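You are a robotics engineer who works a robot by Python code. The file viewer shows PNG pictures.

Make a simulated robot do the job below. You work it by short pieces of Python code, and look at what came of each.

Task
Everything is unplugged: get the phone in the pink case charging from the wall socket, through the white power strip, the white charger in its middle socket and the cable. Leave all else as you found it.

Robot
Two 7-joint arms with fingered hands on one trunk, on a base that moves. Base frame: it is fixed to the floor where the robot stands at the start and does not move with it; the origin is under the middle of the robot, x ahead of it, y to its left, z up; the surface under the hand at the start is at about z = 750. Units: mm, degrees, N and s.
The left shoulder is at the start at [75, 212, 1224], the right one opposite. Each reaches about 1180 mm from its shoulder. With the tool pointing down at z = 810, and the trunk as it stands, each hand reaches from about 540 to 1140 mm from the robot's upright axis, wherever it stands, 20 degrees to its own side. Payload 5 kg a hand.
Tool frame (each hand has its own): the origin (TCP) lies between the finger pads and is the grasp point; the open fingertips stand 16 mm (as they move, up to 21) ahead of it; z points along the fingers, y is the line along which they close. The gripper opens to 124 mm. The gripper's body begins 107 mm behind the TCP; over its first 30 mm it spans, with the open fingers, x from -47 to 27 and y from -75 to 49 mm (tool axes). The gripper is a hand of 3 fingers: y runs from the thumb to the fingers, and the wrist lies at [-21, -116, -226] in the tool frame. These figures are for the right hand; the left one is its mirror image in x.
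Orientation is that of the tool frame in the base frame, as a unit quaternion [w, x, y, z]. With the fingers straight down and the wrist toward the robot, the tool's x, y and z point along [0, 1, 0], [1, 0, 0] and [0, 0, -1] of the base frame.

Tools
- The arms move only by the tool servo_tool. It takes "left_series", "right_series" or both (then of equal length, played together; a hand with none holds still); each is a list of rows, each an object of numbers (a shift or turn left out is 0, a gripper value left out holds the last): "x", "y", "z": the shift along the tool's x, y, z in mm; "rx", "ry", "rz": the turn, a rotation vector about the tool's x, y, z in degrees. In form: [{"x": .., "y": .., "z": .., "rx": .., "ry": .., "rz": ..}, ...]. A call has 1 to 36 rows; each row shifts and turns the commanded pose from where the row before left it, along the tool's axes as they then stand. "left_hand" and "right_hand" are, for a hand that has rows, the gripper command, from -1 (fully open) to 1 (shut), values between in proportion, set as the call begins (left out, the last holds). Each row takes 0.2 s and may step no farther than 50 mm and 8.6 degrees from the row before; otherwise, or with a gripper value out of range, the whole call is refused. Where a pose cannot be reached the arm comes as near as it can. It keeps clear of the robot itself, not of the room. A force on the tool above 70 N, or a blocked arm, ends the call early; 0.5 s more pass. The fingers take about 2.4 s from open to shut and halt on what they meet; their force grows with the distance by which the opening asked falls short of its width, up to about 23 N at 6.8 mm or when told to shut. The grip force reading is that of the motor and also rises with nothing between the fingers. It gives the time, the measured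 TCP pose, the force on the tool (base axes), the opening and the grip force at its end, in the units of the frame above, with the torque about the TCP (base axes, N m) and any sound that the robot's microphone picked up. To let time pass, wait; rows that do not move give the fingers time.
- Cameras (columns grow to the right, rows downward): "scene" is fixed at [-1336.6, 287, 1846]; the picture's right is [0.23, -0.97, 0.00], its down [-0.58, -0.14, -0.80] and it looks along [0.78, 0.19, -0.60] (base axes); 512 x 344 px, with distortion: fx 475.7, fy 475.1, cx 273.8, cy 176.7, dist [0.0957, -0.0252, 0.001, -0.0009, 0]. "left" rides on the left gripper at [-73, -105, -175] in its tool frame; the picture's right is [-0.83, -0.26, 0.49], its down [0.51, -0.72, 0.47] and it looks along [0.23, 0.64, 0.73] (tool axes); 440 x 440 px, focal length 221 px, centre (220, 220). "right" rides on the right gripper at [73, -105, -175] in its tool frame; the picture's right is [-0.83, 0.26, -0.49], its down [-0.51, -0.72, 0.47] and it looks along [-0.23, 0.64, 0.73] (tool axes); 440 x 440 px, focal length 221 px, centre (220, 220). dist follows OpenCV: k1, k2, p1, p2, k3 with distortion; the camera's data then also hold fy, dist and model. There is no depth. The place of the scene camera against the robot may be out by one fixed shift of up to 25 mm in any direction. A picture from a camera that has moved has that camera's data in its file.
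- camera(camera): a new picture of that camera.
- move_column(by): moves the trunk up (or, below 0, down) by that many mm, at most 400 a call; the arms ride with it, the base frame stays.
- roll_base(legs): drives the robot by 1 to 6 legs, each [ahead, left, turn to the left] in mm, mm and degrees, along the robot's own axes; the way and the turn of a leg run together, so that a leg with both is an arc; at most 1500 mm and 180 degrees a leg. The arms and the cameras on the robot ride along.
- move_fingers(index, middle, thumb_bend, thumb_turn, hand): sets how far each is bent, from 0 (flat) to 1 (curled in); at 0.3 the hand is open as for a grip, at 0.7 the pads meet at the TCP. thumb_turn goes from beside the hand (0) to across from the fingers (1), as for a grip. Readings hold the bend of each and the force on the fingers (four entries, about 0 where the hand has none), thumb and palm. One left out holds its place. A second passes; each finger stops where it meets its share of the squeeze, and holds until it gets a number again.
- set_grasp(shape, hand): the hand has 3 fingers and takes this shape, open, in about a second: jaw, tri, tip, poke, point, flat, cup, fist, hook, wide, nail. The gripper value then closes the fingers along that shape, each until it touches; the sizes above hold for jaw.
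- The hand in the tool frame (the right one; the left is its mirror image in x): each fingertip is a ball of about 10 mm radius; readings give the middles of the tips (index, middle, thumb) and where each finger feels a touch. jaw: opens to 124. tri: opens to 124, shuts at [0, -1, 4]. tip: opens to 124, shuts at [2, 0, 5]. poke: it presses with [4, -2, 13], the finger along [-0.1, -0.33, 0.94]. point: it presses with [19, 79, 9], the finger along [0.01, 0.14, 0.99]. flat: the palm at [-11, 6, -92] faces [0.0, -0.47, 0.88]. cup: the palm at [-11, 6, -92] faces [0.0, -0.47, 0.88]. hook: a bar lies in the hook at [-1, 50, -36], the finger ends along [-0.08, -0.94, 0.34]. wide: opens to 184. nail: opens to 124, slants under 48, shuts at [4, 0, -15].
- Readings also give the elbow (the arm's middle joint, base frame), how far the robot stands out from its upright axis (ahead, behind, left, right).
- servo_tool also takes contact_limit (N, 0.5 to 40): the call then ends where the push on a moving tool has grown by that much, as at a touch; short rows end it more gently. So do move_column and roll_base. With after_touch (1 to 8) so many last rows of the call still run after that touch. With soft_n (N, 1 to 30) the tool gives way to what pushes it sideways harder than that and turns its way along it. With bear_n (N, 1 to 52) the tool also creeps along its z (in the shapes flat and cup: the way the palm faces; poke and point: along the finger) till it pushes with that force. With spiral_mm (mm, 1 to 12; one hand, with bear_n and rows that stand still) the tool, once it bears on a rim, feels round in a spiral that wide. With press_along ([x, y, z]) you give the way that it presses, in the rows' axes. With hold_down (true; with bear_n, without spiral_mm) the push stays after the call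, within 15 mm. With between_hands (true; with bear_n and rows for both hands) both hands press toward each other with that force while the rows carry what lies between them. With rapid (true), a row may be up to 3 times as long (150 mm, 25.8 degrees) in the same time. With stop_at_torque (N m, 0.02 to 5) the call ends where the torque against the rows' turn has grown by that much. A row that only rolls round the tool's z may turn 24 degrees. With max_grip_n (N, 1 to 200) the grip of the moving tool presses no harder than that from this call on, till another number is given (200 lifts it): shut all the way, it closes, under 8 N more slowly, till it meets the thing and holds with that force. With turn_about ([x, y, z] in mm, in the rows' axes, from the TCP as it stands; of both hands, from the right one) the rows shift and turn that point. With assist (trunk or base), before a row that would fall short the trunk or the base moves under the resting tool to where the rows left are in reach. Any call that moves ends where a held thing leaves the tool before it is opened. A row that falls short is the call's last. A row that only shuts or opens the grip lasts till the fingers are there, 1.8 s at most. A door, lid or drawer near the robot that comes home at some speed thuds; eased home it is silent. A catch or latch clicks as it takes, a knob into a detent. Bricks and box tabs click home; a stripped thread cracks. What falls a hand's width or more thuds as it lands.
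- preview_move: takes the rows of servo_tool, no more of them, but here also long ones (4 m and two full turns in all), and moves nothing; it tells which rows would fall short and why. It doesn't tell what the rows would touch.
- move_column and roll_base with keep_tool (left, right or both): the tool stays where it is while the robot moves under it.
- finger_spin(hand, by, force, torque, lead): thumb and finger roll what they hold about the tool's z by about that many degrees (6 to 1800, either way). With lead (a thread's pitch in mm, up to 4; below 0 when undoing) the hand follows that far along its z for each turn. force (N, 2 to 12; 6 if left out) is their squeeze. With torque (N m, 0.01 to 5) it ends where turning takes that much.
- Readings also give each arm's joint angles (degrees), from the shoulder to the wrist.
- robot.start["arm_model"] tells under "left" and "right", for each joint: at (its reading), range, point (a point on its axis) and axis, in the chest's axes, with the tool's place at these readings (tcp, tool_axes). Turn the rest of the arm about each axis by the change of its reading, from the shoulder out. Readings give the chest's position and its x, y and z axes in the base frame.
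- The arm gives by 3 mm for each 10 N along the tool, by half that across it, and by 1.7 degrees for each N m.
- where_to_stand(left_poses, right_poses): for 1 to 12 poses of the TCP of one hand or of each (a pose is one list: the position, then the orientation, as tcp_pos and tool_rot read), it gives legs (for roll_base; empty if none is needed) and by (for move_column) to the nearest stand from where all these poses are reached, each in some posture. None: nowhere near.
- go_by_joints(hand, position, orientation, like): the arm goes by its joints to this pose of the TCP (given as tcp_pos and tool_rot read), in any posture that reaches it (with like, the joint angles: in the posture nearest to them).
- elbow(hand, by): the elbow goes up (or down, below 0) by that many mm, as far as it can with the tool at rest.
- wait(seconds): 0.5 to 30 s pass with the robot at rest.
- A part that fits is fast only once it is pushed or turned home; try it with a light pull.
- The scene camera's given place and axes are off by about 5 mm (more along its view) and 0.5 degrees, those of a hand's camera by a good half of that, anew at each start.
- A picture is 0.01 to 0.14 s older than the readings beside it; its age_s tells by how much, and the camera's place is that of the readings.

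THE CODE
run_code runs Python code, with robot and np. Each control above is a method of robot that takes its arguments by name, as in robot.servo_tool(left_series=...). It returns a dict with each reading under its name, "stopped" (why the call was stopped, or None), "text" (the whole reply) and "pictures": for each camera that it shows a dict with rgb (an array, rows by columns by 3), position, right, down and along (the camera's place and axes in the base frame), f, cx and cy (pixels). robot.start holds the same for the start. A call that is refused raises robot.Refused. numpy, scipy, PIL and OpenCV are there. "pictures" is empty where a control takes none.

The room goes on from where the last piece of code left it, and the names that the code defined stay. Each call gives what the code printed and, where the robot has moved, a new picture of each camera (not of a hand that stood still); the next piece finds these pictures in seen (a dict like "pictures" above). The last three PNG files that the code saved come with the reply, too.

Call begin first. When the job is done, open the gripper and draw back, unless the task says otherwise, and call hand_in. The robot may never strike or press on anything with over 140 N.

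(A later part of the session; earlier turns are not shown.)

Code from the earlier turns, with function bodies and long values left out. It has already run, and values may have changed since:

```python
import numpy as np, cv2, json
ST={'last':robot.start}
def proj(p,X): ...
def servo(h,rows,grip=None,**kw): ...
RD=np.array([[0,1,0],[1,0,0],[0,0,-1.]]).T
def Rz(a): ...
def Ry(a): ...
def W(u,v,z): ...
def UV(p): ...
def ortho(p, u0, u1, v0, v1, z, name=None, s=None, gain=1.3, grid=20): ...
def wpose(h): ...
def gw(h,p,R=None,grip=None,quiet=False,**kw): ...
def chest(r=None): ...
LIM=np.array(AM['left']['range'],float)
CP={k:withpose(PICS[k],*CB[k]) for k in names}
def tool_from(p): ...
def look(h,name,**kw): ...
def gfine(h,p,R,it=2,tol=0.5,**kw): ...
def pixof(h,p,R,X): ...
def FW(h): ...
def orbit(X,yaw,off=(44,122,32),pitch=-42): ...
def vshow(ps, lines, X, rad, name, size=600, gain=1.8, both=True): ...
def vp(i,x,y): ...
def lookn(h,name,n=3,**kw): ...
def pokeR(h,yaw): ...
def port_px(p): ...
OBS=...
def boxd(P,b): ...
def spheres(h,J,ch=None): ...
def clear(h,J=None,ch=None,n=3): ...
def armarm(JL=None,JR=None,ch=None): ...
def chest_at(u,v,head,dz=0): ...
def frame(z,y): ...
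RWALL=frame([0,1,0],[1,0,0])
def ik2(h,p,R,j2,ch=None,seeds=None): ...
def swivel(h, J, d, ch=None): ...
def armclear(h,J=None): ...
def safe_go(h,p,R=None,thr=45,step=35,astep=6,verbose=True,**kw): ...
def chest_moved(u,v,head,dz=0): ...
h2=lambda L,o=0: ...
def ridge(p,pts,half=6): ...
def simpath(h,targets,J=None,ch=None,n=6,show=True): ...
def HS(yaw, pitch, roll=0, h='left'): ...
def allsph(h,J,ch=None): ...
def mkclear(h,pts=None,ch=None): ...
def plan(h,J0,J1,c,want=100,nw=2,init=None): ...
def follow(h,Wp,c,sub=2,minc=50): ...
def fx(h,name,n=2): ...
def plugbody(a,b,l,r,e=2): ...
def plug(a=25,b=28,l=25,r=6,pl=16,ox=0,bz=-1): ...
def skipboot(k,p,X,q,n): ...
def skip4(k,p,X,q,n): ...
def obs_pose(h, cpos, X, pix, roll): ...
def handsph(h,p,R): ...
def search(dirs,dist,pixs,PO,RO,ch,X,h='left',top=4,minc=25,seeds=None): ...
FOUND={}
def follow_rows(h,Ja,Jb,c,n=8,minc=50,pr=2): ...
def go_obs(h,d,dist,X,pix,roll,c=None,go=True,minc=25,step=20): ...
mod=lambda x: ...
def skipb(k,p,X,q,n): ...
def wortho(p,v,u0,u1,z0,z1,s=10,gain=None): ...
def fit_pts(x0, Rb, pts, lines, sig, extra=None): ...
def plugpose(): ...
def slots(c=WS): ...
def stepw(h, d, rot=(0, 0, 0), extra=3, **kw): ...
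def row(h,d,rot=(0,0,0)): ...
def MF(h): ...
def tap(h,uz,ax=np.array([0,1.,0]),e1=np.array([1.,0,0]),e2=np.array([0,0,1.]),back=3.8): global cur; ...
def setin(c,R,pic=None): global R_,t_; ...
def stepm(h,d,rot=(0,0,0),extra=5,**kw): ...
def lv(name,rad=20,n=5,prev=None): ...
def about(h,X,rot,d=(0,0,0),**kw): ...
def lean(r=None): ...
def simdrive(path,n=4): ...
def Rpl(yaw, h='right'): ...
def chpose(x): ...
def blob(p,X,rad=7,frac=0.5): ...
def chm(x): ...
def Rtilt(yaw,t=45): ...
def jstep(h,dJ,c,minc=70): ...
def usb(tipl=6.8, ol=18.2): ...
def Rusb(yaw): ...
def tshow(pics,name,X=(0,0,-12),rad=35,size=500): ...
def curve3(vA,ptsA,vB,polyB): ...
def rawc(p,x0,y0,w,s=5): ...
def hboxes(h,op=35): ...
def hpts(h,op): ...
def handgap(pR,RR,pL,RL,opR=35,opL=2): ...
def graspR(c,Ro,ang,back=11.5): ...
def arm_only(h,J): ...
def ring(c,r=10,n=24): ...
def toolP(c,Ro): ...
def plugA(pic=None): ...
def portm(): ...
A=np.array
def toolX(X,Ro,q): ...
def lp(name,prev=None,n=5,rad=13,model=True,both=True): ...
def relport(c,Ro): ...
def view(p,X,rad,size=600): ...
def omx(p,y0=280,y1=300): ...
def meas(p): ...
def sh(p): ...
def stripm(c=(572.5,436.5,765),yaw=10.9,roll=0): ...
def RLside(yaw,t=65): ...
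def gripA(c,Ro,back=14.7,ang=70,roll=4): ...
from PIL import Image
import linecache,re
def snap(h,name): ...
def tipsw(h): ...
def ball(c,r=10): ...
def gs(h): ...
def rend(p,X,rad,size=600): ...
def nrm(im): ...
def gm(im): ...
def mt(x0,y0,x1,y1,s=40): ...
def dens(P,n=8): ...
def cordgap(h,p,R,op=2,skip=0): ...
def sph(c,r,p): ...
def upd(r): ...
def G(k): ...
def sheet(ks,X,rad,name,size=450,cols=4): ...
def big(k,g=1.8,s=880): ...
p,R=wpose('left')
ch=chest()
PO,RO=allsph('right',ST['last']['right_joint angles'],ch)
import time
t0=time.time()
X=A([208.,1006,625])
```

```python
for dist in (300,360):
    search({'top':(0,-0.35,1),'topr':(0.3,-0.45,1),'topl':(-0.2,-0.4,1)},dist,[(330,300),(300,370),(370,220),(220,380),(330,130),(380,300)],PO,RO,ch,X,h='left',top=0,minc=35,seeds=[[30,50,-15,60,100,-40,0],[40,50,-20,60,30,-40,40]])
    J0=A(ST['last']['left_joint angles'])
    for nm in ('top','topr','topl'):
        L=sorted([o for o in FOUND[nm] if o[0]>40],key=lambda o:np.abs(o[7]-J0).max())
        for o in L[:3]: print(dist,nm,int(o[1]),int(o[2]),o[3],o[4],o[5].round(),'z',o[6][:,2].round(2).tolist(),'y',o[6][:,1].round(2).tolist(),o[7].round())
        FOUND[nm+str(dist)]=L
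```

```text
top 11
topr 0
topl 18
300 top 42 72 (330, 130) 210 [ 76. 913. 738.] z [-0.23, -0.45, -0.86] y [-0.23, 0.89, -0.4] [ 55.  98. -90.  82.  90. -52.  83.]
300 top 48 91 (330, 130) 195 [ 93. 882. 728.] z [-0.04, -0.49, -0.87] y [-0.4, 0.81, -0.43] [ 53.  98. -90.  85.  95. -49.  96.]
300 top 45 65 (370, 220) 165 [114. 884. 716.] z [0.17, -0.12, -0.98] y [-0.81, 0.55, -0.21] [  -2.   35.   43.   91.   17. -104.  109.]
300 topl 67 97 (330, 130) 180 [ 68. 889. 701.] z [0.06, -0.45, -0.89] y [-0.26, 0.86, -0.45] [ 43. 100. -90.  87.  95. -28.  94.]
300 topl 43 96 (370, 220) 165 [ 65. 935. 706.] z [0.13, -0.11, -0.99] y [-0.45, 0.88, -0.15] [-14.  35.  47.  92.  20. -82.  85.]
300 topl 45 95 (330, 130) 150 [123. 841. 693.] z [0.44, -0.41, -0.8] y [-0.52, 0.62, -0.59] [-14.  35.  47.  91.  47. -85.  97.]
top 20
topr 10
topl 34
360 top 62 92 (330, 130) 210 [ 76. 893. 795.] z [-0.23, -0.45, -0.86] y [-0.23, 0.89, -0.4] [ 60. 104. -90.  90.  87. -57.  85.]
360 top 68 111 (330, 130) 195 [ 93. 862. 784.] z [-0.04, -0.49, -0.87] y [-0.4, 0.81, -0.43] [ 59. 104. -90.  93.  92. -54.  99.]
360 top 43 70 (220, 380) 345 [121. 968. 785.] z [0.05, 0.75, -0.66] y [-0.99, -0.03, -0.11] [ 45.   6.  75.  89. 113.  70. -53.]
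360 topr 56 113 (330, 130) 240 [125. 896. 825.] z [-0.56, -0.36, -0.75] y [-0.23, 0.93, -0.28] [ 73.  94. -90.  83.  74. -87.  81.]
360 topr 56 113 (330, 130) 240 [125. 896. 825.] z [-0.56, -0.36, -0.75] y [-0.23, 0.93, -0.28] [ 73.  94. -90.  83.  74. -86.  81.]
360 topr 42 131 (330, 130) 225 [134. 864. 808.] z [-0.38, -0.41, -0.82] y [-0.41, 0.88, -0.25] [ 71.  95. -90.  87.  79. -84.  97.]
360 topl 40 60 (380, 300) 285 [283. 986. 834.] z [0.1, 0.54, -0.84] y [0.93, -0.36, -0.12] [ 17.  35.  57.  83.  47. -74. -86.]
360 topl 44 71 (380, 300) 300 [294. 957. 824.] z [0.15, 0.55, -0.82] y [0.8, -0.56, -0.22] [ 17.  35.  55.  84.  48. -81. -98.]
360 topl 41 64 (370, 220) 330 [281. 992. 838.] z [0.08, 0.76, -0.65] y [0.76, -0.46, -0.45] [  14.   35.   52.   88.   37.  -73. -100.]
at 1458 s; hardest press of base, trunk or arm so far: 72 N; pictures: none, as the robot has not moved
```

```python
PP=A([634,176,755.5])
L=[]
for k,p in CP.items():
    try:
        q=np.ravel(proj(p,W(*PP))); o=UV(p['position']); d=o-PP
        if 5<q[0]<435 and 5<q[1]<435 and d[0]<-20 and np.dot(A(p['along']),W(*PP)-p['position'])>0: L.append((round(np.linalg.norm(d)),k,p['hand'],q.round(),round(np.degrees(np.arctan2(d[1],d[0]))),round(np.degrees(np.arcsin(d[2]/np.linalg.norm(d))))))
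    except Exception as e: pass
for l in sorted(L,key=lambda z:z[0])[:25]: print(l)
sheet([l[1] for l in sorted(L,key=lambda z:z[0])[:11]]+['h3'],PP,30,'a.png')
```

```text
(189, 't4', 'right', array([44., 56.]), -168, 46)
(189, 't5', 'right', array([44., 58.]), -168, 46)
(191, 't3', 'right', array([43., 56.]), -167, 46)
(216, 't2', 'right', array([22., 87.]), -167, 53)
(217, 't1', 'right', array([18., 83.]), -167, 53)
(267, 'h3', 'left', array([321., 261.]), 177, 35)
(282, 'f1', 'left', array([325., 272.]), -176, 72)
(293, 'g1l', 'left', array([301., 354.]), 162, 58)
(310, 'h4', 'left', array([161., 385.]), -167, 36)
(315, 'kr11', 'right', array([379., 315.]), -165, 67)
(315, 'ea1', 'right', array([112., 135.]), -100, 42)
(327, 'g5', 'right', array([133., 203.]), -167, 56)
(369, 'ea2', 'right', array([238., 126.]), -94, 27)
(372, 't17', 'right', array([235., 129.]), -94, 28)
(373, 't18', 'right', array([236., 130.]), -94, 28)
(374, 't16', 'right', array([235., 131.]), -94, 28)
(380, 'ea3', 'right', array([231., 136.]), -95, 29)
(381, 't8', 'right', array([358., 428.]), 135, 37)
(382, 't9', 'right', array([360., 434.]), 135, 37)
(388, 'a1', 'right', array([328., 425.]), 138, 41)
(390, 'g3', 'right', array([16., 97.]), -112, 45)
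(390, 's1r', 'right', array([429., 248.]), 144, 37)
(394, 's0r', 'right', array([428., 250.]), 143, 37)
(397, 's2r', 'right', array([367., 274.]), 149, 48)
(403, 'g9r', 'right', array([175., 305.]), -111, 38)
at 1458 s; hardest press of base, trunk or arm so far: 72 N; pictures: a.png
```

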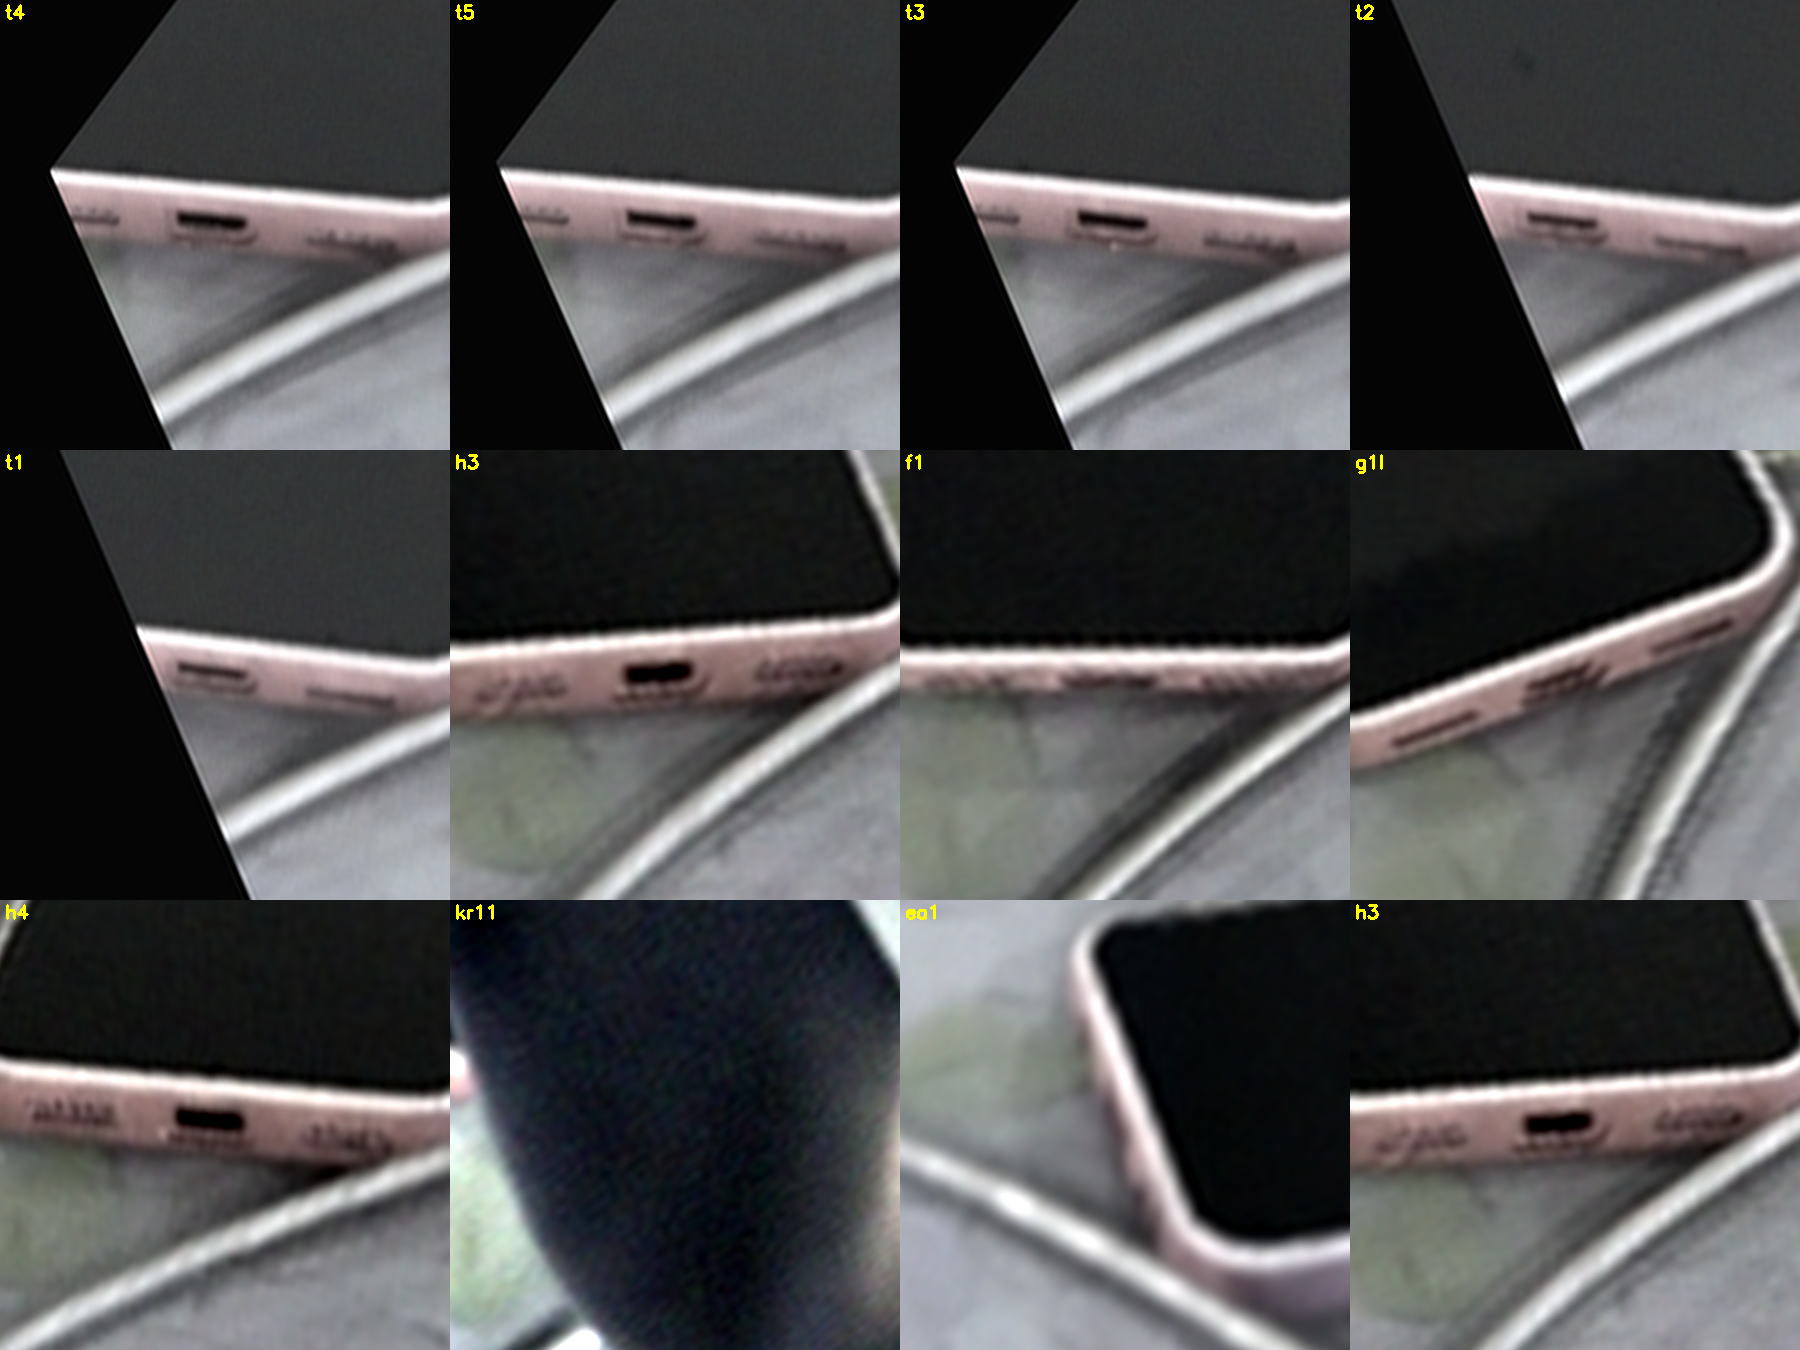

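```python
print(LIM)
OBS['arc']=([468,395,750],[600,470,938])
def bestJ(h,p,R,ch,j2s=(5,20,35,50,65),seeds=None):
    out=[]
    for j2 in j2s:
        J,e,a=ik2(h,p,R,j2,ch,seeds=seeds or [[50,j2,-30,80,60,-60,20],[50,j2,-30,80,0,-60,60],[50,j2,-30,80,100,-60,-20]])
        if e>1 or a>1: continue
        P,r=allsph(h,J,ch); ca=min((int((boxd(P[:18],b)-r[:18]).min()),k) for k,b in OBS.items())
        m=np.minimum(J-LIM[:,0],LIM[:,1]-J).min(); out.append((min(ca[0],m*5),ca,int(m),J.round()))
    return max(out,key=lambda z:z[0]) if out else None
for (u,v,hd) in [(-129,64,0),(-50,64,0),(0,0,0),(0,100,0),(0,-80,15),(0,150,-15),(-50,-50,10)]:
    ch=chest_moved(u,v,hd); print('stand',u,v,hd)
    print('  R ins ',bestJ('right',A([615,175,752.]),Rpl(4),ch))
    print('  R pick',bestJ('right',A([655,-260,748.]),Rpl(28),ch))
    for yaw in (-45,-55):
        p,R=orbit(PP,yaw,off=(44,122,22)); print('  L',yaw,p.round(),bestJ('left',p,R,ch),pixof('left',p,R,PP))
```

```text
[[ -66.  170.]
 [ -23.  147.]
 [-147.  147.]
 [   2.  144.]
 [-164.  164.]
 [-115.  115.]
 [-172.  172.]]
stand -129 64 0
  R ins  (136, (136, 'bwall'), 39, array([ 86.,  16., -90.,  64., 104., -50., -59.]))
  R pick (52, (52, 'bwall'), 31, array([  88.,   32.,  -90.,   39.,  122.,  -84., -119.]))
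  L -45 [740. 251. 778.] (-62, (-62, 'arc'), 28, array([ 46.,   5.,  13.,  66.,  75., -60., -82.])) (array([375., 222., 198.]), array([552.17, 337.02, 837.74]))
  L -55 [751. 231. 778.] (-62, (-62, 'arc'), 28, array([ 53.,   5.,  15.,  55.,  76., -70., -89.])) (array([375., 222., 198.]), array([581.37, 348.79, 837.74]))
stand -50 64 0
  R ins  (135, (135, 'bwall'), 42, array([ 70.,  20., -69.,  80.,  79., -60., -47.]))
  R pick (52, (52, 'bwall'), 39, array([  86.,   45.,  -90.,   63.,  120.,  -76., -110.]))
  L -45 [740. 251. 778.] (-62, (-62, 'arc'), 28, array([ 36.,   5.,  13.,  81.,  75., -61., -76.])) (array([375., 222., 198.]), array([552.17, 337.02, 837.74]))
  L -55 [751. 231. 778.] (-62, (-62, 'arc'), 28, array([ 42.,   5.,  14.,  72.,  77., -71., -82.])) (array([375., 222., 198.]), array([581.37, 348.79, 837.74]))
stand 0 0 0
  R ins  (135, (135, 'bwall'), 41, array([ 82.,  18., -89.,  85.,  83., -47., -35.]))
  R pick (51, (51, 'bwall'), 17, array([ 54.,  35., -34.,  77.,  82., -97., -96.]))
  L -45 [740. 251. 778.] (-62, (-62, 'arc'), 28, array([ 32.,   5.,  22.,  85.,  76., -70., -78.])) (array([375., 222., 198.]), array([552.17, 337.02, 837.74]))
  L -55 [751. 231. 778.] (-62, (-62, 'arc'), 28, array([ 38.,   5.,  22.,  78.,  76., -79., -82.])) (array([375., 222., 198.]), array([581.37, 348.79, 837.74]))
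stand 0 100 0
  R ins  (135, (135, 'bwall'), 51, array([ 82.,  29., -90.,  91.,  88., -46., -41.]))
  R pick (51, (51, 'bwall'), 31, array([  70.,   50.,  -64.,   72.,  105.,  -84., -106.]))
  L -45 [740. 251. 778.] (-62, (-62, 'arc'), 28, array([ 29.,   5.,   9.,  90.,  75., -58., -72.])) (array([375., 222., 198.]), array([552.17, 337.02, 837.74]))
  L -55 [751. 231. 778.] (-62, (-62, 'arc'), 28, array([ 34.,   5.,   9.,  83.,  78., -67., -78.])) (array([375., 222., 198.]), array([581.37, 348.79, 837.74]))
stand 0 -80 15
  R ins  (135, (135, 'bwall'), 50, array([ 82.,  27., -90.,  88.,  78., -41., -22.]))
  R pick (51, (51, 'bwall'), 14, array([  36.,   35.,   -9.,   89.,   74., -101.,  -89.]))
  L -45 [740. 251. 778.] (-62, (-62, 'arc'), 28, array([ 43.,   5.,  10.,  70.,  78., -72., -83.])) (array([375., 222., 198.]), array([552.17, 337.02, 837.74]))
  L -55 [751. 231. 778.] (-62, (-62, 'arc'), 28, array([ 49.,   5.,   9.,  61.,  79., -80., -88.])) (array([375., 222., 198.]), array([581.37, 348.79, 837.74]))
stand 0 150 -15
  R ins  (136, (136, 'bwall'), 39, array([ 82.,  16., -90.,  83.,  92., -52., -52.]))
  R pick (52, (52, 'bwall'), 31, array([  88.,   32.,  -90.,   55.,  116.,  -84., -117.]))
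  L -45 [740. 251. 778.] (-62, (-62, 'arc'), 28, array([ 21.,   5.,  22.,  98.,  74., -55., -70.])) (array([375., 222., 198.]), array([552.17, 337.02, 837.74]))
  L -55 [751. 231. 778.] (-58, (-58, 'arc'), 52, array([ 68.,  63., -89.,  92.,  57.,  25.,   8.])) (array([375., 222., 198.]), array([581.37, 348.79, 837.74]))
stand -50 -50 10
  R ins  (135, (135, 'bwall'), 42, array([ 70.,  20., -68.,  79.,  74., -57., -38.]))
  R pick (51, (51, 'bwall'), 16, array([ 49.,  35., -21.,  76.,  77., -99., -95.]))
  L -45 [740. 251. 778.] (-62, (-62, 'arc'), 28, array([ 45.,   5.,  13.,  67.,  77., -70., -83.])) (array([375., 222., 198.]), array([552.17, 337.02, 837.74]))
  L -55 [751. 231. 778.] (-62, (-62, 'arc'), 28, array([ 52.,   5.,  13.,  57.,  77., -78., -89.])) (array([375., 222., 198.]), array([581.37, 348.79, 837.74]))
at 1458 s; hardest press of base, trunk or arm so far: 72 N; pictures: none, as the robot has not moved
```

```python
r=upd(robot.set_grasp(shape='fist',hand='right'))
Rs=Rz(0)@Ry(25)@RD
simpath('right',[(A([480,60,980.]),Rz(10)@Ry(10)@RD),(A([440,-230,960.]),Rz(0)@Ry(15)@RD)])
pL,RL=wpose('left')
simpath('left',[(pL+[-20,30,130],RL),(A([520,450,1050.]),RLside(0,35)),(A([480,250,1020.]),Rz(-20)@RD)])
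```

```text
[480.  60. 980.] [  73.   30.  -58.  120.   41. -101.   58.] err 0.0 elb [ 277. -363. 1057.] worst (168, 'table', 'elbow')
[ 440. -230.  960.] [ 60.  65. -44. 126.  56. -86.  51.] err 0.0 elb [  88. -573. 1145.] worst (240, 'table', 'elbow')
[555.39 499.05 959.4 ] [ 23.  64.  -9.  92. 127. -36.   3.] err 0.0 elb [ -35.  702. 1092.] worst (61, 'arc', 'hand')
[ 520.  450. 1050.] [ 40.  79. -21. 110.  95. -44.  29.] err 0.0 elb [ -15.  741. 1219.] worst (103, 'arc', 'hand')
[ 480.  250. 1020.] [ 63.  55. -42. 129.  51. -81.  37.] err 0.0 elb [ 138.  653. 1104.] worst (157, 'arc', 'hand')
at 1460 s; hardest press of base, trunk or arm so far: 72 N; pictures: scene
```

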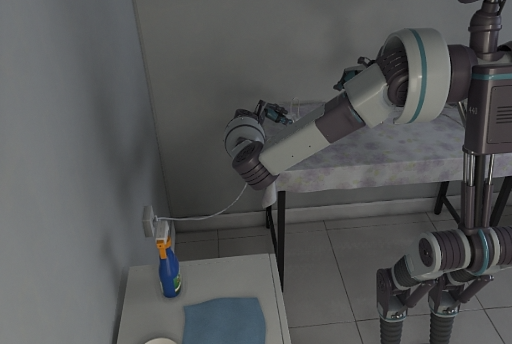

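```python
safe_go('right',[480,60,980],Rz(10)@Ry(5)@RD); look('right','v1',verbose=False)
safe_go('right',[470,-230,960],Rz(0)@Ry(5)@RD); look('right','v2',verbose=False)
pL,RL=wpose('left')
safe_go('left',pL+[-5,75,35],RL)
safe_go('left',[555,540,1000],RLside(0,50))
safe_go('left',[530,440,1040],RLside(0,30))
safe_go('left',[500,200,990],Rz(-20)@RD); lookn('left','v3',2,verbose=False)
Image.fromarray(np.hstack([ortho(CP[k],300,850,-560,480,752,s=0.62,gain=1.7,grid=100) for k in ('v3','v1','v2')])).save('a.png')
```

```text
right uvz [480.73  61.06 980.  ] F [-0.23 -0.34 -0.7 ] M [-0.02, 0.02, -0.02] w 0.3 g 0.1 stop: None
    err [ 0.73  1.06 -0.  ] [ 0.24 -0.23 -0.05] J [72.2, 31.3, -58.4, 123.0, 36.0, -98.7, 58.9] elbow [ 265.7  -372.26 1051.4 ]
    clear [(229, 'table', 'elbow'), (314, 'bwall', 'hand'), (332, 'arc', 'hand')] worst arm 179 arm-arm (299, 'upper', 'upper')
Traceback (most recent call last):
  File "code33", line 3, in look
    p=snap(h,name); CP[name]=reg(p,**kw); return CP[name]
                             ~~~^^^^^^^^
  File "code28", line 31, in reg
    s=least_squares(res,np.zeros(6),loss='cauchy'); q=withpose(p,*cm(s.x)); sr=4
  File "code28", line 30, in res
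    def res(x): return np.r_[((onz_many(*cm(x),uv,ZT)-Xa)[:,:2]/0.7).ravel(),x/np.array([prior,prior,.5,.08,.08,.1*prior])]
                               ~~~~~~~~^^^^^^^^^^^^^^
  File "code27", line 20, in onz_many
    d=np.c_[(uv-PP)/f,np.ones(len(uv))]@C.T; return o+d*((z-o[2])/d[:,2])[:,None]
             ~~^~~
ValueError: operands could not be broadcast together with shapes (162,2) (3,)
at 1463 s; hardest press of base, trunk or arm so far: 72 N; pictures: scene, right
```

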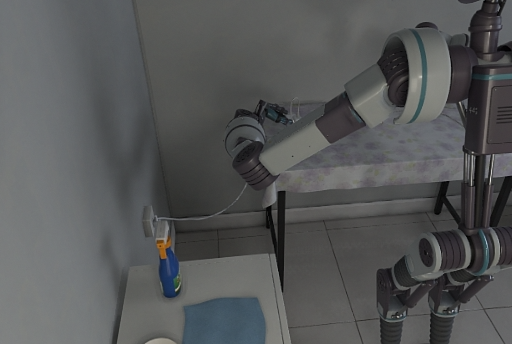

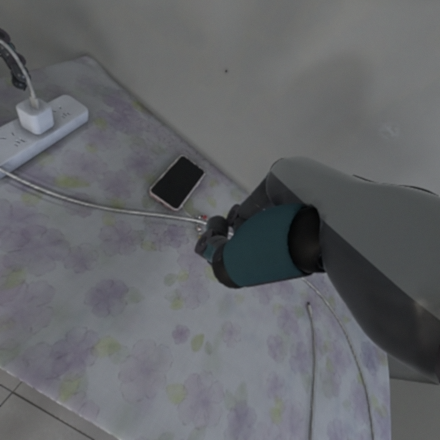

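```python
import types,builtins,dis
def gl(co):
    s={i.argval for i in dis.get_instructions(co) if i.opname=='LOAD_GLOBAL'}
    for c in co.co_consts:
        if isinstance(c,types.CodeType): s|=gl(c)
    return s
used={}
for n_,f_ in list(globals().items()):
    if isinstance(f_,types.FunctionType) and f_.__code__.co_filename.startswith('code'):
        for g_ in gl(f_.__code__):
            if not hasattr(builtins,g_): used.setdefault(g_,[]).append(n_)
import ast
assigned={}
for k_,v_ in list(linecache.cache.items()):
    if str(k_).startswith('code') and len(v_)>2:
        try: tr=ast.parse(''.join(v_[2]))
        except Exception: continue
        def walk(nd):
            for c in ast.iter_child_nodes(nd):
                if isinstance(c,ast.FunctionDef): assigned.setdefault(c.name,set()).add(int(k_[4:])); continue
                if isinstance(c,(ast.ListComp,ast.GeneratorExp,ast.Lambda,ast.DictComp)): continue
                if isinstance(c,ast.Name) and isinstance(c.ctx,ast.Store): assigned.setdefault(c.id,set()).add(int(k_[4:]))
                walk(c)
        walk(tr)
for g_,us in used.items():
    s_=sorted(assigned.get(g_,[]))
    if s_ and s_[-1]>=235 and s_[0]<235: print(g_,s_[:2],s_[-3:],us[:6])
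print(sorted(g for g in used if not isinstance(globals().get(g),(types.FunctionType,types.ModuleType))))
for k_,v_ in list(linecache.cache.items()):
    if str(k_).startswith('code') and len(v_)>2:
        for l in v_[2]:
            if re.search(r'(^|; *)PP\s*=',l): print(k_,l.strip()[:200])
```

```text
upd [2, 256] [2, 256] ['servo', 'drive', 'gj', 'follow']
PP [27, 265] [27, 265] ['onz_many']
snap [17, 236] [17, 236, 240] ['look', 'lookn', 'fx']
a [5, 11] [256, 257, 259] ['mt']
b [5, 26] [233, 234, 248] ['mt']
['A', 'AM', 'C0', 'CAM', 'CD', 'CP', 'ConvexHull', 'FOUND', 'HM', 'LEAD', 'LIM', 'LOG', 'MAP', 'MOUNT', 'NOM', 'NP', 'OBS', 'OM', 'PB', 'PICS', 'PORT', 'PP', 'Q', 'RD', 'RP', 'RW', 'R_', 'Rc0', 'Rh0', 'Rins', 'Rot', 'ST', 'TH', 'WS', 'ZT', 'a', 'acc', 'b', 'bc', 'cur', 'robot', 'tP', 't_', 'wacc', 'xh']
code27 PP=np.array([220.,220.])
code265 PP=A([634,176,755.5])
at 1463 s; hardest press of base, trunk or arm so far: 72 N; pictures: none, as the robot has not moved
```

```python
PP=np.array([220.,220.]); PH=A([634,176,755.5])
look('right','v1',verbose=False)
safe_go('right',[470,-230,960],Rz(0)@Ry(5)@RD); look('right','v2',verbose=False)
pL,RL=wpose('left')
safe_go('left',pL+[-5,75,35],RL)
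safe_go('left',[555,540,1000],RLside(0,50))
safe_go('left',[530,440,1040],RLside(0,30))
safe_go('left',[500,200,990],Rz(-20)@RD); lookn('left','v3',2,verbose=False)
Image.fromarray(np.vstack([ortho(CP[k],300,850,-560,480,752,s=1.1,gain=1.7,grid=100) for k in ('v3','v1','v2')])).save('a.png')
```

```text
right uvz [ 471.74 -231.66  960.6 ] F [ 0.2  -0.61  1.3 ] M [-0.02, 0.03, 0.01] w 0.3 g 0.0 stop: None
    err [ 1.74 -1.66  0.6 ] [-0.25 -0.01  0.16] J [58.7, 66.3, -44.9, 127.1, 47.2, -77.9, 52.7] elbow [  80.4  -578.19 1147.1 ]
    clear [(278, 'table', 'hand'), (324, 'bwall', 'hand'), (569, 'arc', 'cam')] worst arm 245 arm-arm (299, 'upper', 'upper')
left uvz [573.62 542.9  864.7 ] F [-0.3  -0.53  0.3 ] M [-0.04, 0.01, -0.01] w 46.5 g 0.0 stop: None
    err [ 1.14 -1.33  0.5 ] [ 0.04 -0.05 -0.08] J [28.6, 55.0, -11.1, 76.1, 127.5, -45.4, -9.1] elbow [  -1.1   661.47 1033.8 ]
    clear [(98, 'mains', 'hand'), (127, 'table', 'hand'), (130, 'arc', 'hand')] worst arm 85 arm-arm (299, 'upper', 'upper')
left uvz [ 554.12  540.98 1000.9 ] F [-0.73  0.06  0.1 ] M [0.03, -0.01, -0.03] w 46.5 g 0.1 stop: None
    err [-0.88  0.98  0.9 ] [-0.09 -0.07  0.04] J [35.2, 71.1, -16.0, 89.0, 120.5, -49.1, 2.1] elbow [  -4.08  723.18 1150.6 ]
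    clear [(163, 'arc', 'hand'), (184, 'bottle', 'elbow'), (245, 'charger', 'hand')] worst arm 185 arm-arm (299, 'upper', 'upper')
left uvz [ 528.25  441.56 1040.  ] F [ 0.27 -0.42 -0.2 ] M [-0.01, -0.03, 0.0] w 46.5 g 0.0 stop: None
    err [-1.75  1.56 -0.  ] [ 0.16 -0.08  0.2 ] J [45.5, 77.2, -25.9, 111.7, 85.3, -47.6, 34.7] elbow [   0.27  735.43 1203.9 ]
    clear [(154, 'arc', 'hand'), (203, 'bottle', 'elbow'), (235, 'lwall', 'elbow')] worst arm 190 arm-arm (299, 'upper', 'upper')
left uvz [500.38 197.36 986.9 ] F [ 0.29  0.21 -0.6 ] M [-0.0, 0.02, 0.02] w 46.5 g 0.0 stop: None
    err [ 0.38 -2.64 -3.1 ] [-0.05  0.1   0.  ] J [65.1, 48.5, -48.1, 125.6, 44.5, -81.2, 40.1] elbow [ 173.1   617.49 1079.5 ]
    clear [(198, 'arc', 'hand'), (238, 'mains', 'elbow'), (269, 'flap', 'elbow')] worst arm 211 arm-arm (274, 'cam', 'cam')
at 1478 s; hardest press of base, trunk or arm so far: 72 N; pictures: scene, right, left, a.png
```

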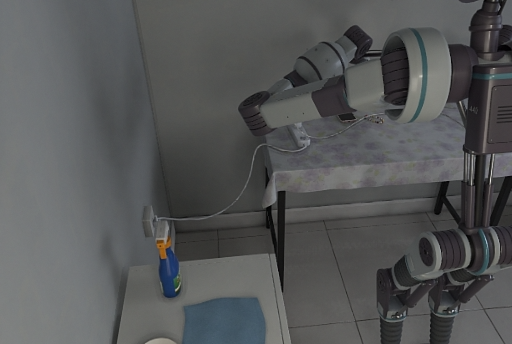

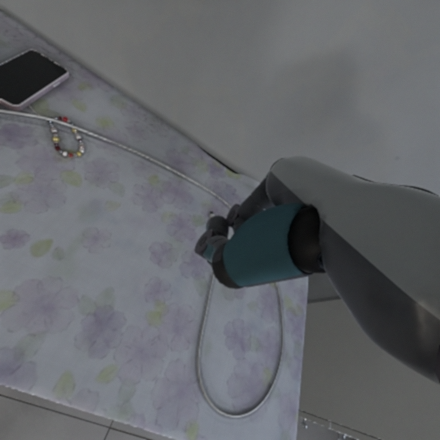

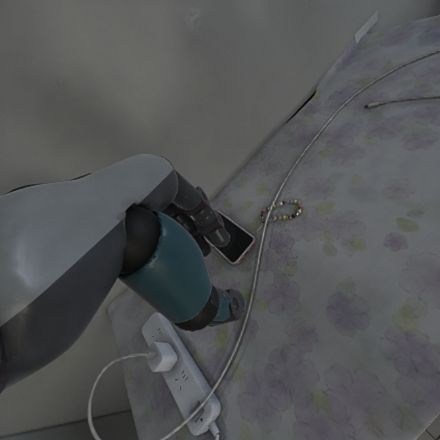

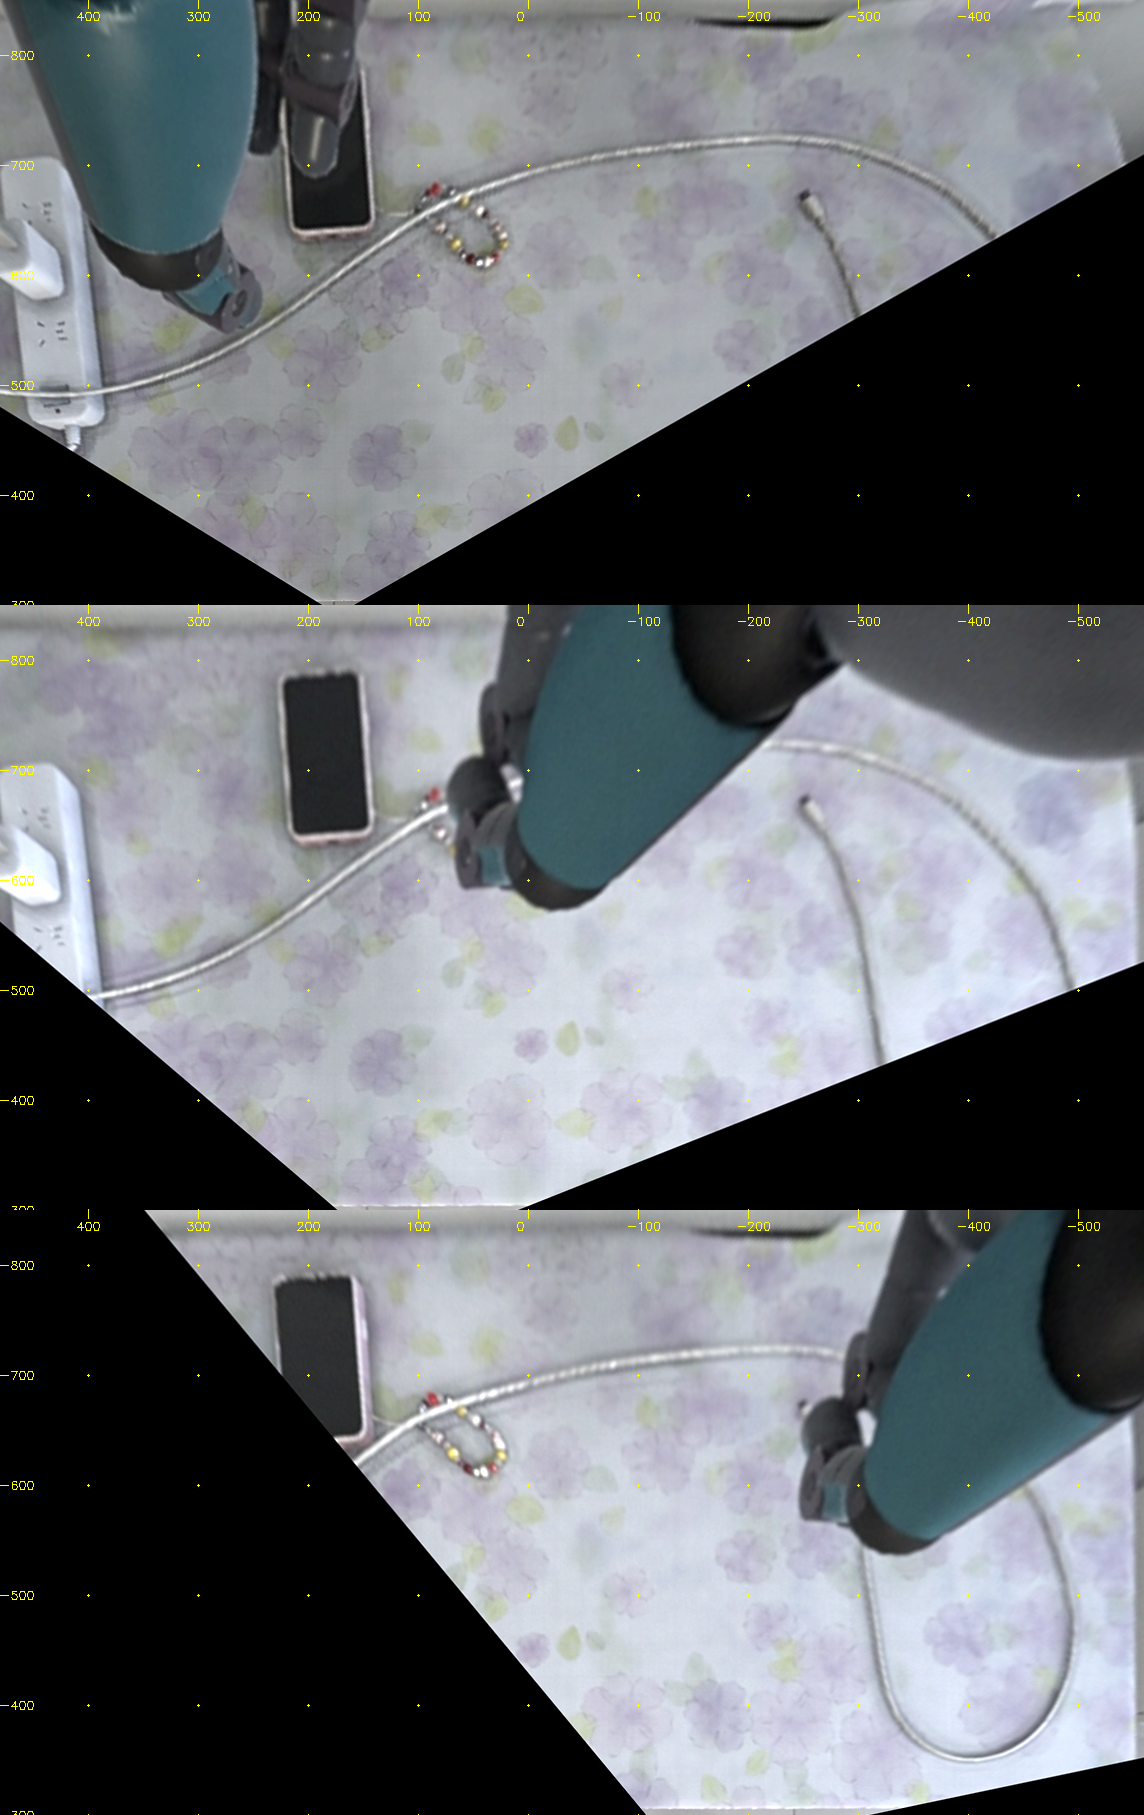

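```python
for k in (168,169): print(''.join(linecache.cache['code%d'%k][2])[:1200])
safe_go('left',[520,270,990],Rz(-35)@Ry(-5)@RD)
r=upd(robot.set_grasp(shape='nail',hand='right')); r=servo('right',[{}]*6,grip=0.66); gs('right')
Rc=Rz(35)@RD
safe_go('right',[560,60,900],Rz(20)@RD); print(armarm())
safe_go('right',[585,185,800],Rc); print(armarm())
lookn('right','c0',2,verbose=False); lookn('left','c0l',2,verbose=False)
Image.fromarray(np.hstack([ortho(CP[k],530,680,100,250,752,s=5.5,gain=1.7,grid=10) for k in ('c0','c0l')])).save('a.png')
```

```text
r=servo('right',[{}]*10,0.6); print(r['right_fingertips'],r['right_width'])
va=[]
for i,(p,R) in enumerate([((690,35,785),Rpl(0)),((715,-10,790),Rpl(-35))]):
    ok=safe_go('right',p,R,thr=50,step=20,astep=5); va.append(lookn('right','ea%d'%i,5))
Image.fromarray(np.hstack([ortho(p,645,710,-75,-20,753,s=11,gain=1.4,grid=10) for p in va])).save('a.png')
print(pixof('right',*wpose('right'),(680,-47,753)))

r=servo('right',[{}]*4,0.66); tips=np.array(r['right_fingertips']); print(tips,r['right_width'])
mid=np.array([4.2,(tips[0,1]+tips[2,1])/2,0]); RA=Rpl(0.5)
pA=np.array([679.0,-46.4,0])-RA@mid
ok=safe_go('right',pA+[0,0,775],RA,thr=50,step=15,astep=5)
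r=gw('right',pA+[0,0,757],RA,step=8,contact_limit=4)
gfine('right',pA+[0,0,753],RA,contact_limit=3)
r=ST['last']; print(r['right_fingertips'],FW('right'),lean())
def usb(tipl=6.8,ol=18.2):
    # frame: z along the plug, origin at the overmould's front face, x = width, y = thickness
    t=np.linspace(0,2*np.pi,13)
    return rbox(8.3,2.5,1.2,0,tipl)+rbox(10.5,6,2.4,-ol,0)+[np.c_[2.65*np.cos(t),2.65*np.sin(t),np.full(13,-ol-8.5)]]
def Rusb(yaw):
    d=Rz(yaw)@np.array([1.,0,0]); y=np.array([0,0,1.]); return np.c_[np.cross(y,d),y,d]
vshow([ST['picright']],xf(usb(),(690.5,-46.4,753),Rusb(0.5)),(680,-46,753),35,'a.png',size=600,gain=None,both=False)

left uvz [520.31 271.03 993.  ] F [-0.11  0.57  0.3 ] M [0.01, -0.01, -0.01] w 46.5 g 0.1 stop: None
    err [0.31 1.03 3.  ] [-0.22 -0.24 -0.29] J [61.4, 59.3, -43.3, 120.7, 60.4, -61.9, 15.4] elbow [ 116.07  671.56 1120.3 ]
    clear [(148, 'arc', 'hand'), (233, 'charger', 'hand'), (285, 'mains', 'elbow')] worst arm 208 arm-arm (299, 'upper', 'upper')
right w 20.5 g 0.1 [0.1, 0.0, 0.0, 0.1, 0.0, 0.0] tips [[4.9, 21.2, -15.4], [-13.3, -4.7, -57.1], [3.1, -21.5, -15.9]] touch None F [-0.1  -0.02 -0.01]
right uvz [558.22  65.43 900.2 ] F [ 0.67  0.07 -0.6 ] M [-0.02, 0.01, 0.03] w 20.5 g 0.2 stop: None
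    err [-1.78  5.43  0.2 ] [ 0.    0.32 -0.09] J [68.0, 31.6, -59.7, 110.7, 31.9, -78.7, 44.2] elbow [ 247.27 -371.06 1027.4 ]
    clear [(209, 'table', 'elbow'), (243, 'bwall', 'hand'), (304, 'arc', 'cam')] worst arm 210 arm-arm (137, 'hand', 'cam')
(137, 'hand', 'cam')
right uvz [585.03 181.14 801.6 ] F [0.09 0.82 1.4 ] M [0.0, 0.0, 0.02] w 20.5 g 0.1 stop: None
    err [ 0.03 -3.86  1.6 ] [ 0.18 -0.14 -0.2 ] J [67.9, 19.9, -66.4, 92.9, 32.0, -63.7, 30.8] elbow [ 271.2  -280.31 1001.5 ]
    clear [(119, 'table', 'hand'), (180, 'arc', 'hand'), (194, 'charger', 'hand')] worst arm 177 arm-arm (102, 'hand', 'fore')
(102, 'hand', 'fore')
at 1492 s; hardest press of base, trunk or arm so far: 72 N; pictures: scene, right, left, a.png
```

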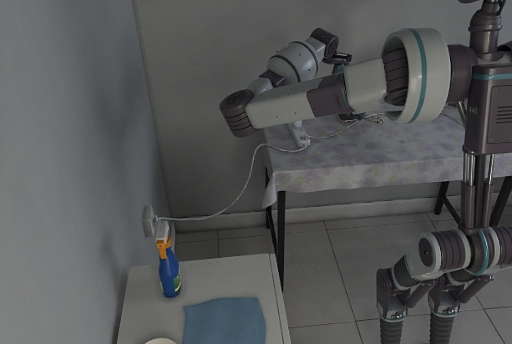

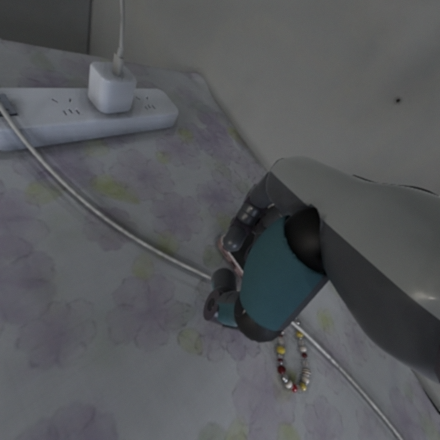

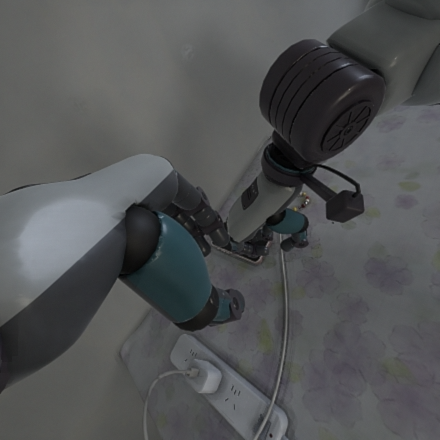

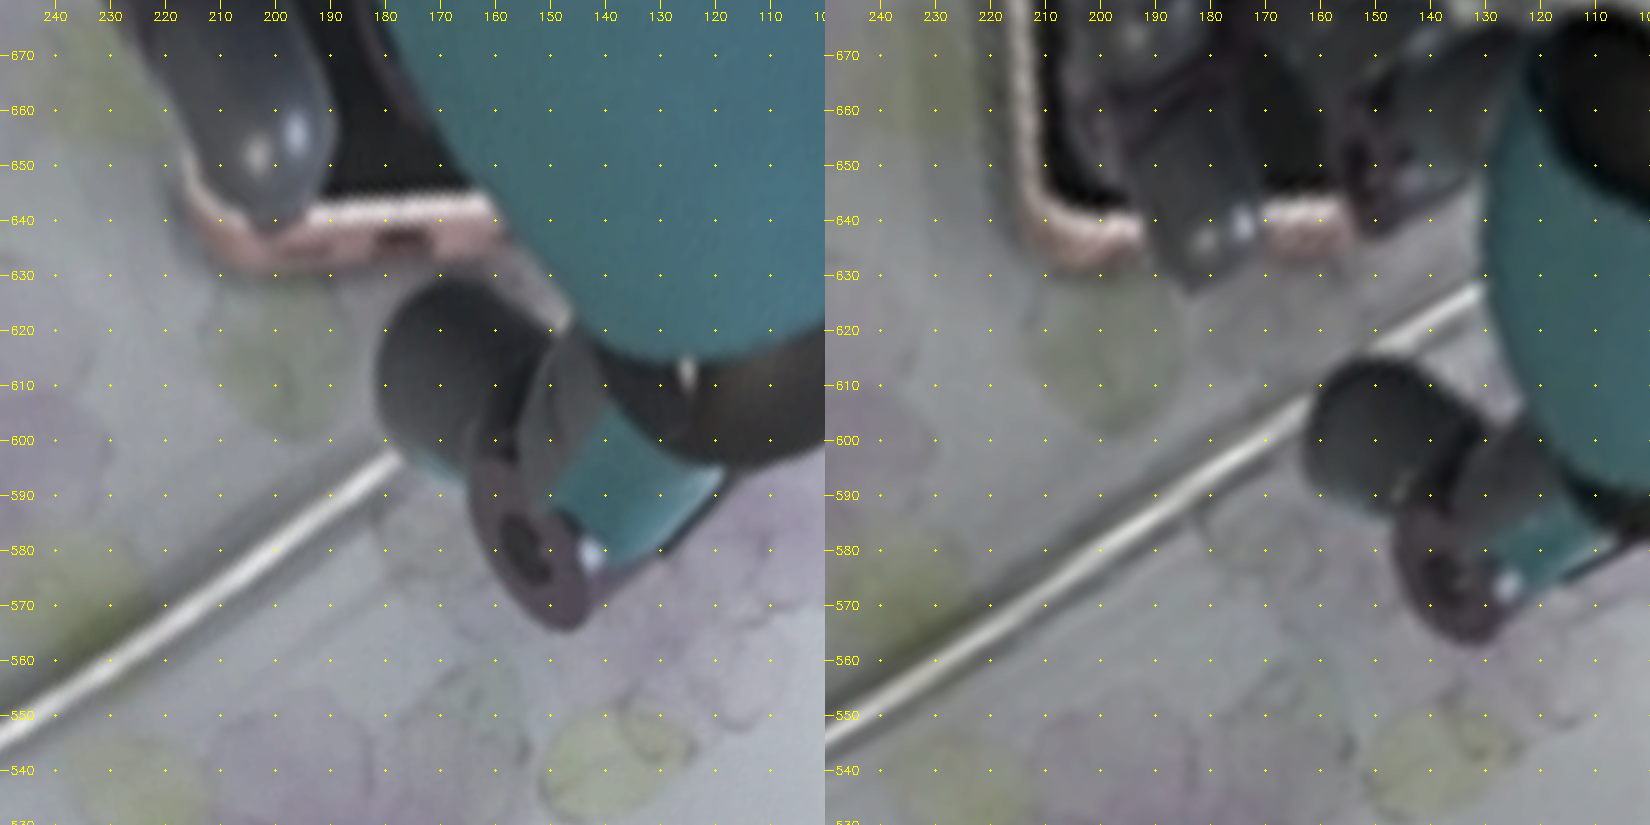

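```python
mid=A([4.0,0,0]); pc=A([583,197,0.])-Rc@mid
gw('right',pc+[0,0,765],Rc,step=10,contact_limit=4)
gfine('right',pc+[0,0,754],Rc,it=1,contact_limit=3)
r=servo('right',[{}]*10,bear_n=3); print(wpose('right')[0],FW('right'),r['right_fingertips'],r['stopped'])
r=servo('right',[{}]*12,1.0,bear_n=3,max_grip_n=4); gs('right'); print(wpose('right')[0],r['stopped'])
r=servo('right',[dict(z=-8)]*3+[{}]*2); gs('right'); print(wpose('right')[0],r['stopped'])
a_=fx('right','c1',2); b_=fx('left','c1l',2)
vshow([a_,b_],[],(590,190,765),70,'a.png',size=700,gain=1.7,both=False)
```

```text
right uvz [587.91 194.04 765.7 ] F [ 0.34 -0.23 -0.5 ] M [0.01, -0.0, 0.02] w 20.5 g 0.0 stop: None
    err [2.62 0.32 0.7 ] [-0.03 -0.41  0.41] J [66.7, 18.1, -68.0, 88.9, 30.5, -60.1, 30.4] elbow [ 266.29 -266.54  990.3 ]
fine: left over [0.54, 0.21, -0.56] [0.05, -0.24, 0.23]
[585.05 194.68 745.8 ] [ 0.14 -0.48  3.4 ] [[5.8, 19.4, -15.3], [-13.3, -4.7, -57.1], [3.1, -21.5, -15.9]] None
right w 0.0 g 4.0 [0.1, 0.0, 0.1, 0.1, 0.0, 0.0] tips [[5.7, 10.1, -14.8], [-13.1, -3.5, -65.7], [2.5, -8.4, -15.9]] touch None F [1.21 0.63 3.13]
[585.05 194.68 746.2 ] None
right w 0.0 g 4.1 [0.1, 0.0, 0.1, 0.0, 0.0, 0.0] tips [[5.6, 10.3, -13.9], [-13.1, -3.5, -65.7], [2.5, -8.4, -15.9]] touch None F [ 0.02  0.07 -0.24]
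[585.34 192.86 768.4 ] None
at 1502 s; hardest press of base, trunk or arm so far: 72 N; pictures: scene, right, a.png
```

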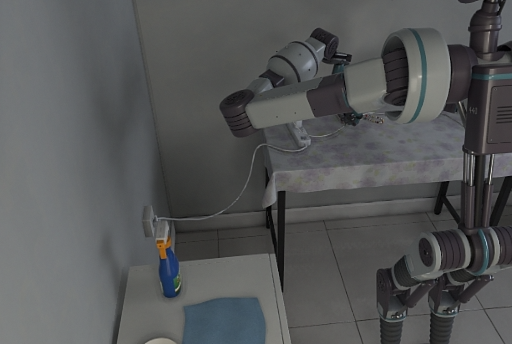

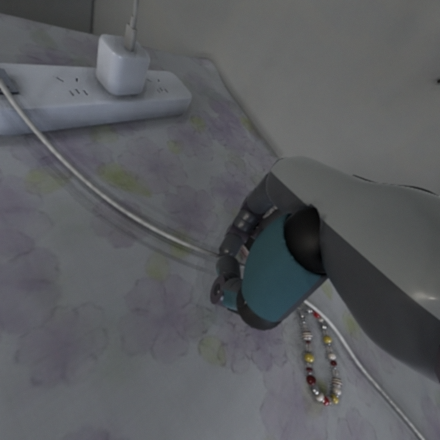

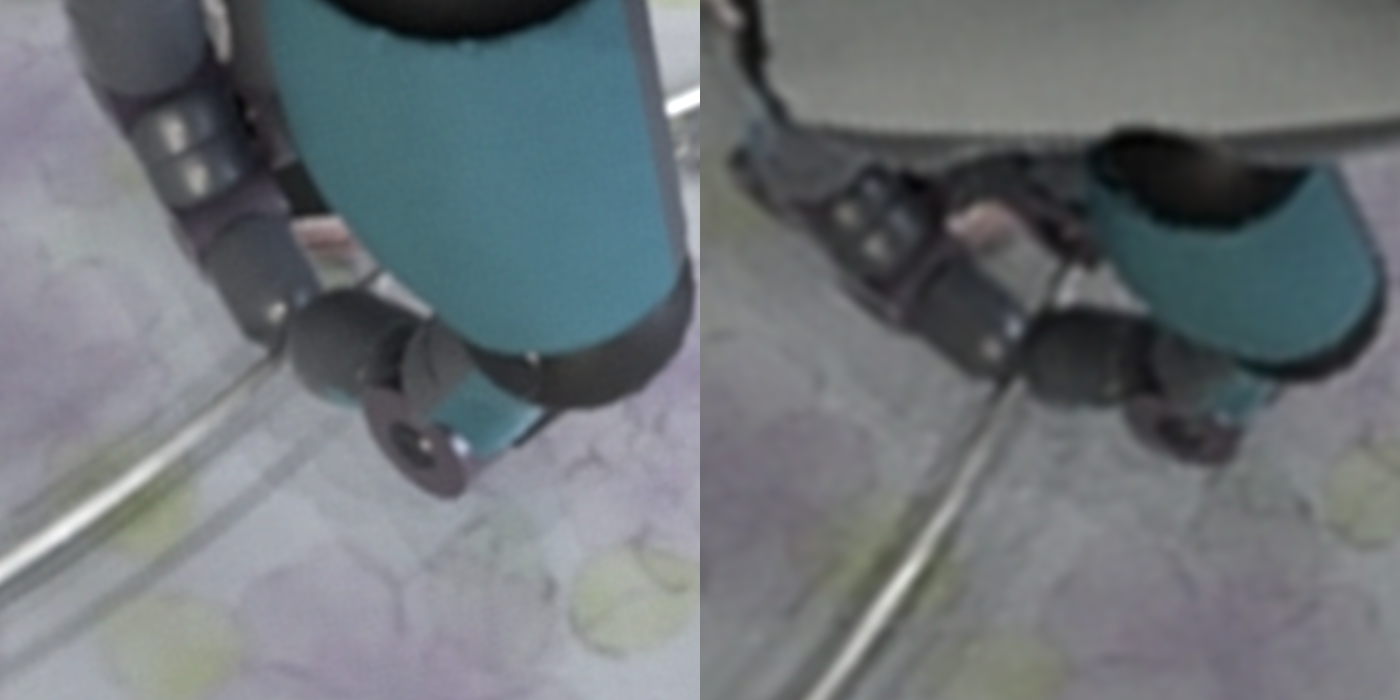

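```python
safe_go('left',[520,310,1010],Rz(-40)@Ry(-5)@RD,verbose=False)
gw('right',[583,193,812],Rc,step=8)
gw('right',[545,180,812],Rz(22)@RD,step=8,astep=3)
a_=look('right','c2',verbose=False)
gw('right',[505,172,808],Rz(12)@RD,step=8,astep=3); print(armarm())
b_=look('right','c3',verbose=False)
Image.fromarray(np.hstack([big('c2',1.7,800),big('c3',1.7,800)])).save('a.png')
```

```text
right uvz [583.56 191.82 811.6 ] F [-0.26  0.74 -1.2 ] M [-0.01, 0.03, -0.01] w 0.0 g 4.2 stop: None
    err [ 0.56 -1.18 -0.4 ] [-0.27  0.21  0.27] J [68.8, 18.9, -66.7, 92.9, 32.7, -65.1, 30.8] elbow [ 277.75 -273.89 1002.2 ]
right uvz [543.74 179.42 811.8 ] F [-1.9   0.07  0.  ] M [0.01, -0.01, -0.02] w 0.0 g 3.9 stop: None
    err [-1.26 -0.58 -0.2 ] [ 0.49  0.01 -0.05] J [63.8, 19.5, -65.1, 100.9, 21.1, -74.6, 46.3] elbow [ 251.92 -273.36  973.3 ]
right uvz [506.08 173.69 808.8 ] F [-0.05 -0.41  0.  ] M [-0.01, 0.03, 0.01] w 0.0 g 3.6 stop: None
    err [1.08 1.69 0.8 ] [-0.34 -0.14 -0.2 ] J [60.4, 18.9, -65.7, 105.9, 13.2, -83.8, 56.9] elbow [ 230.77 -271.68  955.8 ]
(135, 'hand', 'fore')
at 1508 s; hardest press of base, trunk or arm so far: 72 N; pictures: scene, right, left, a.png
```

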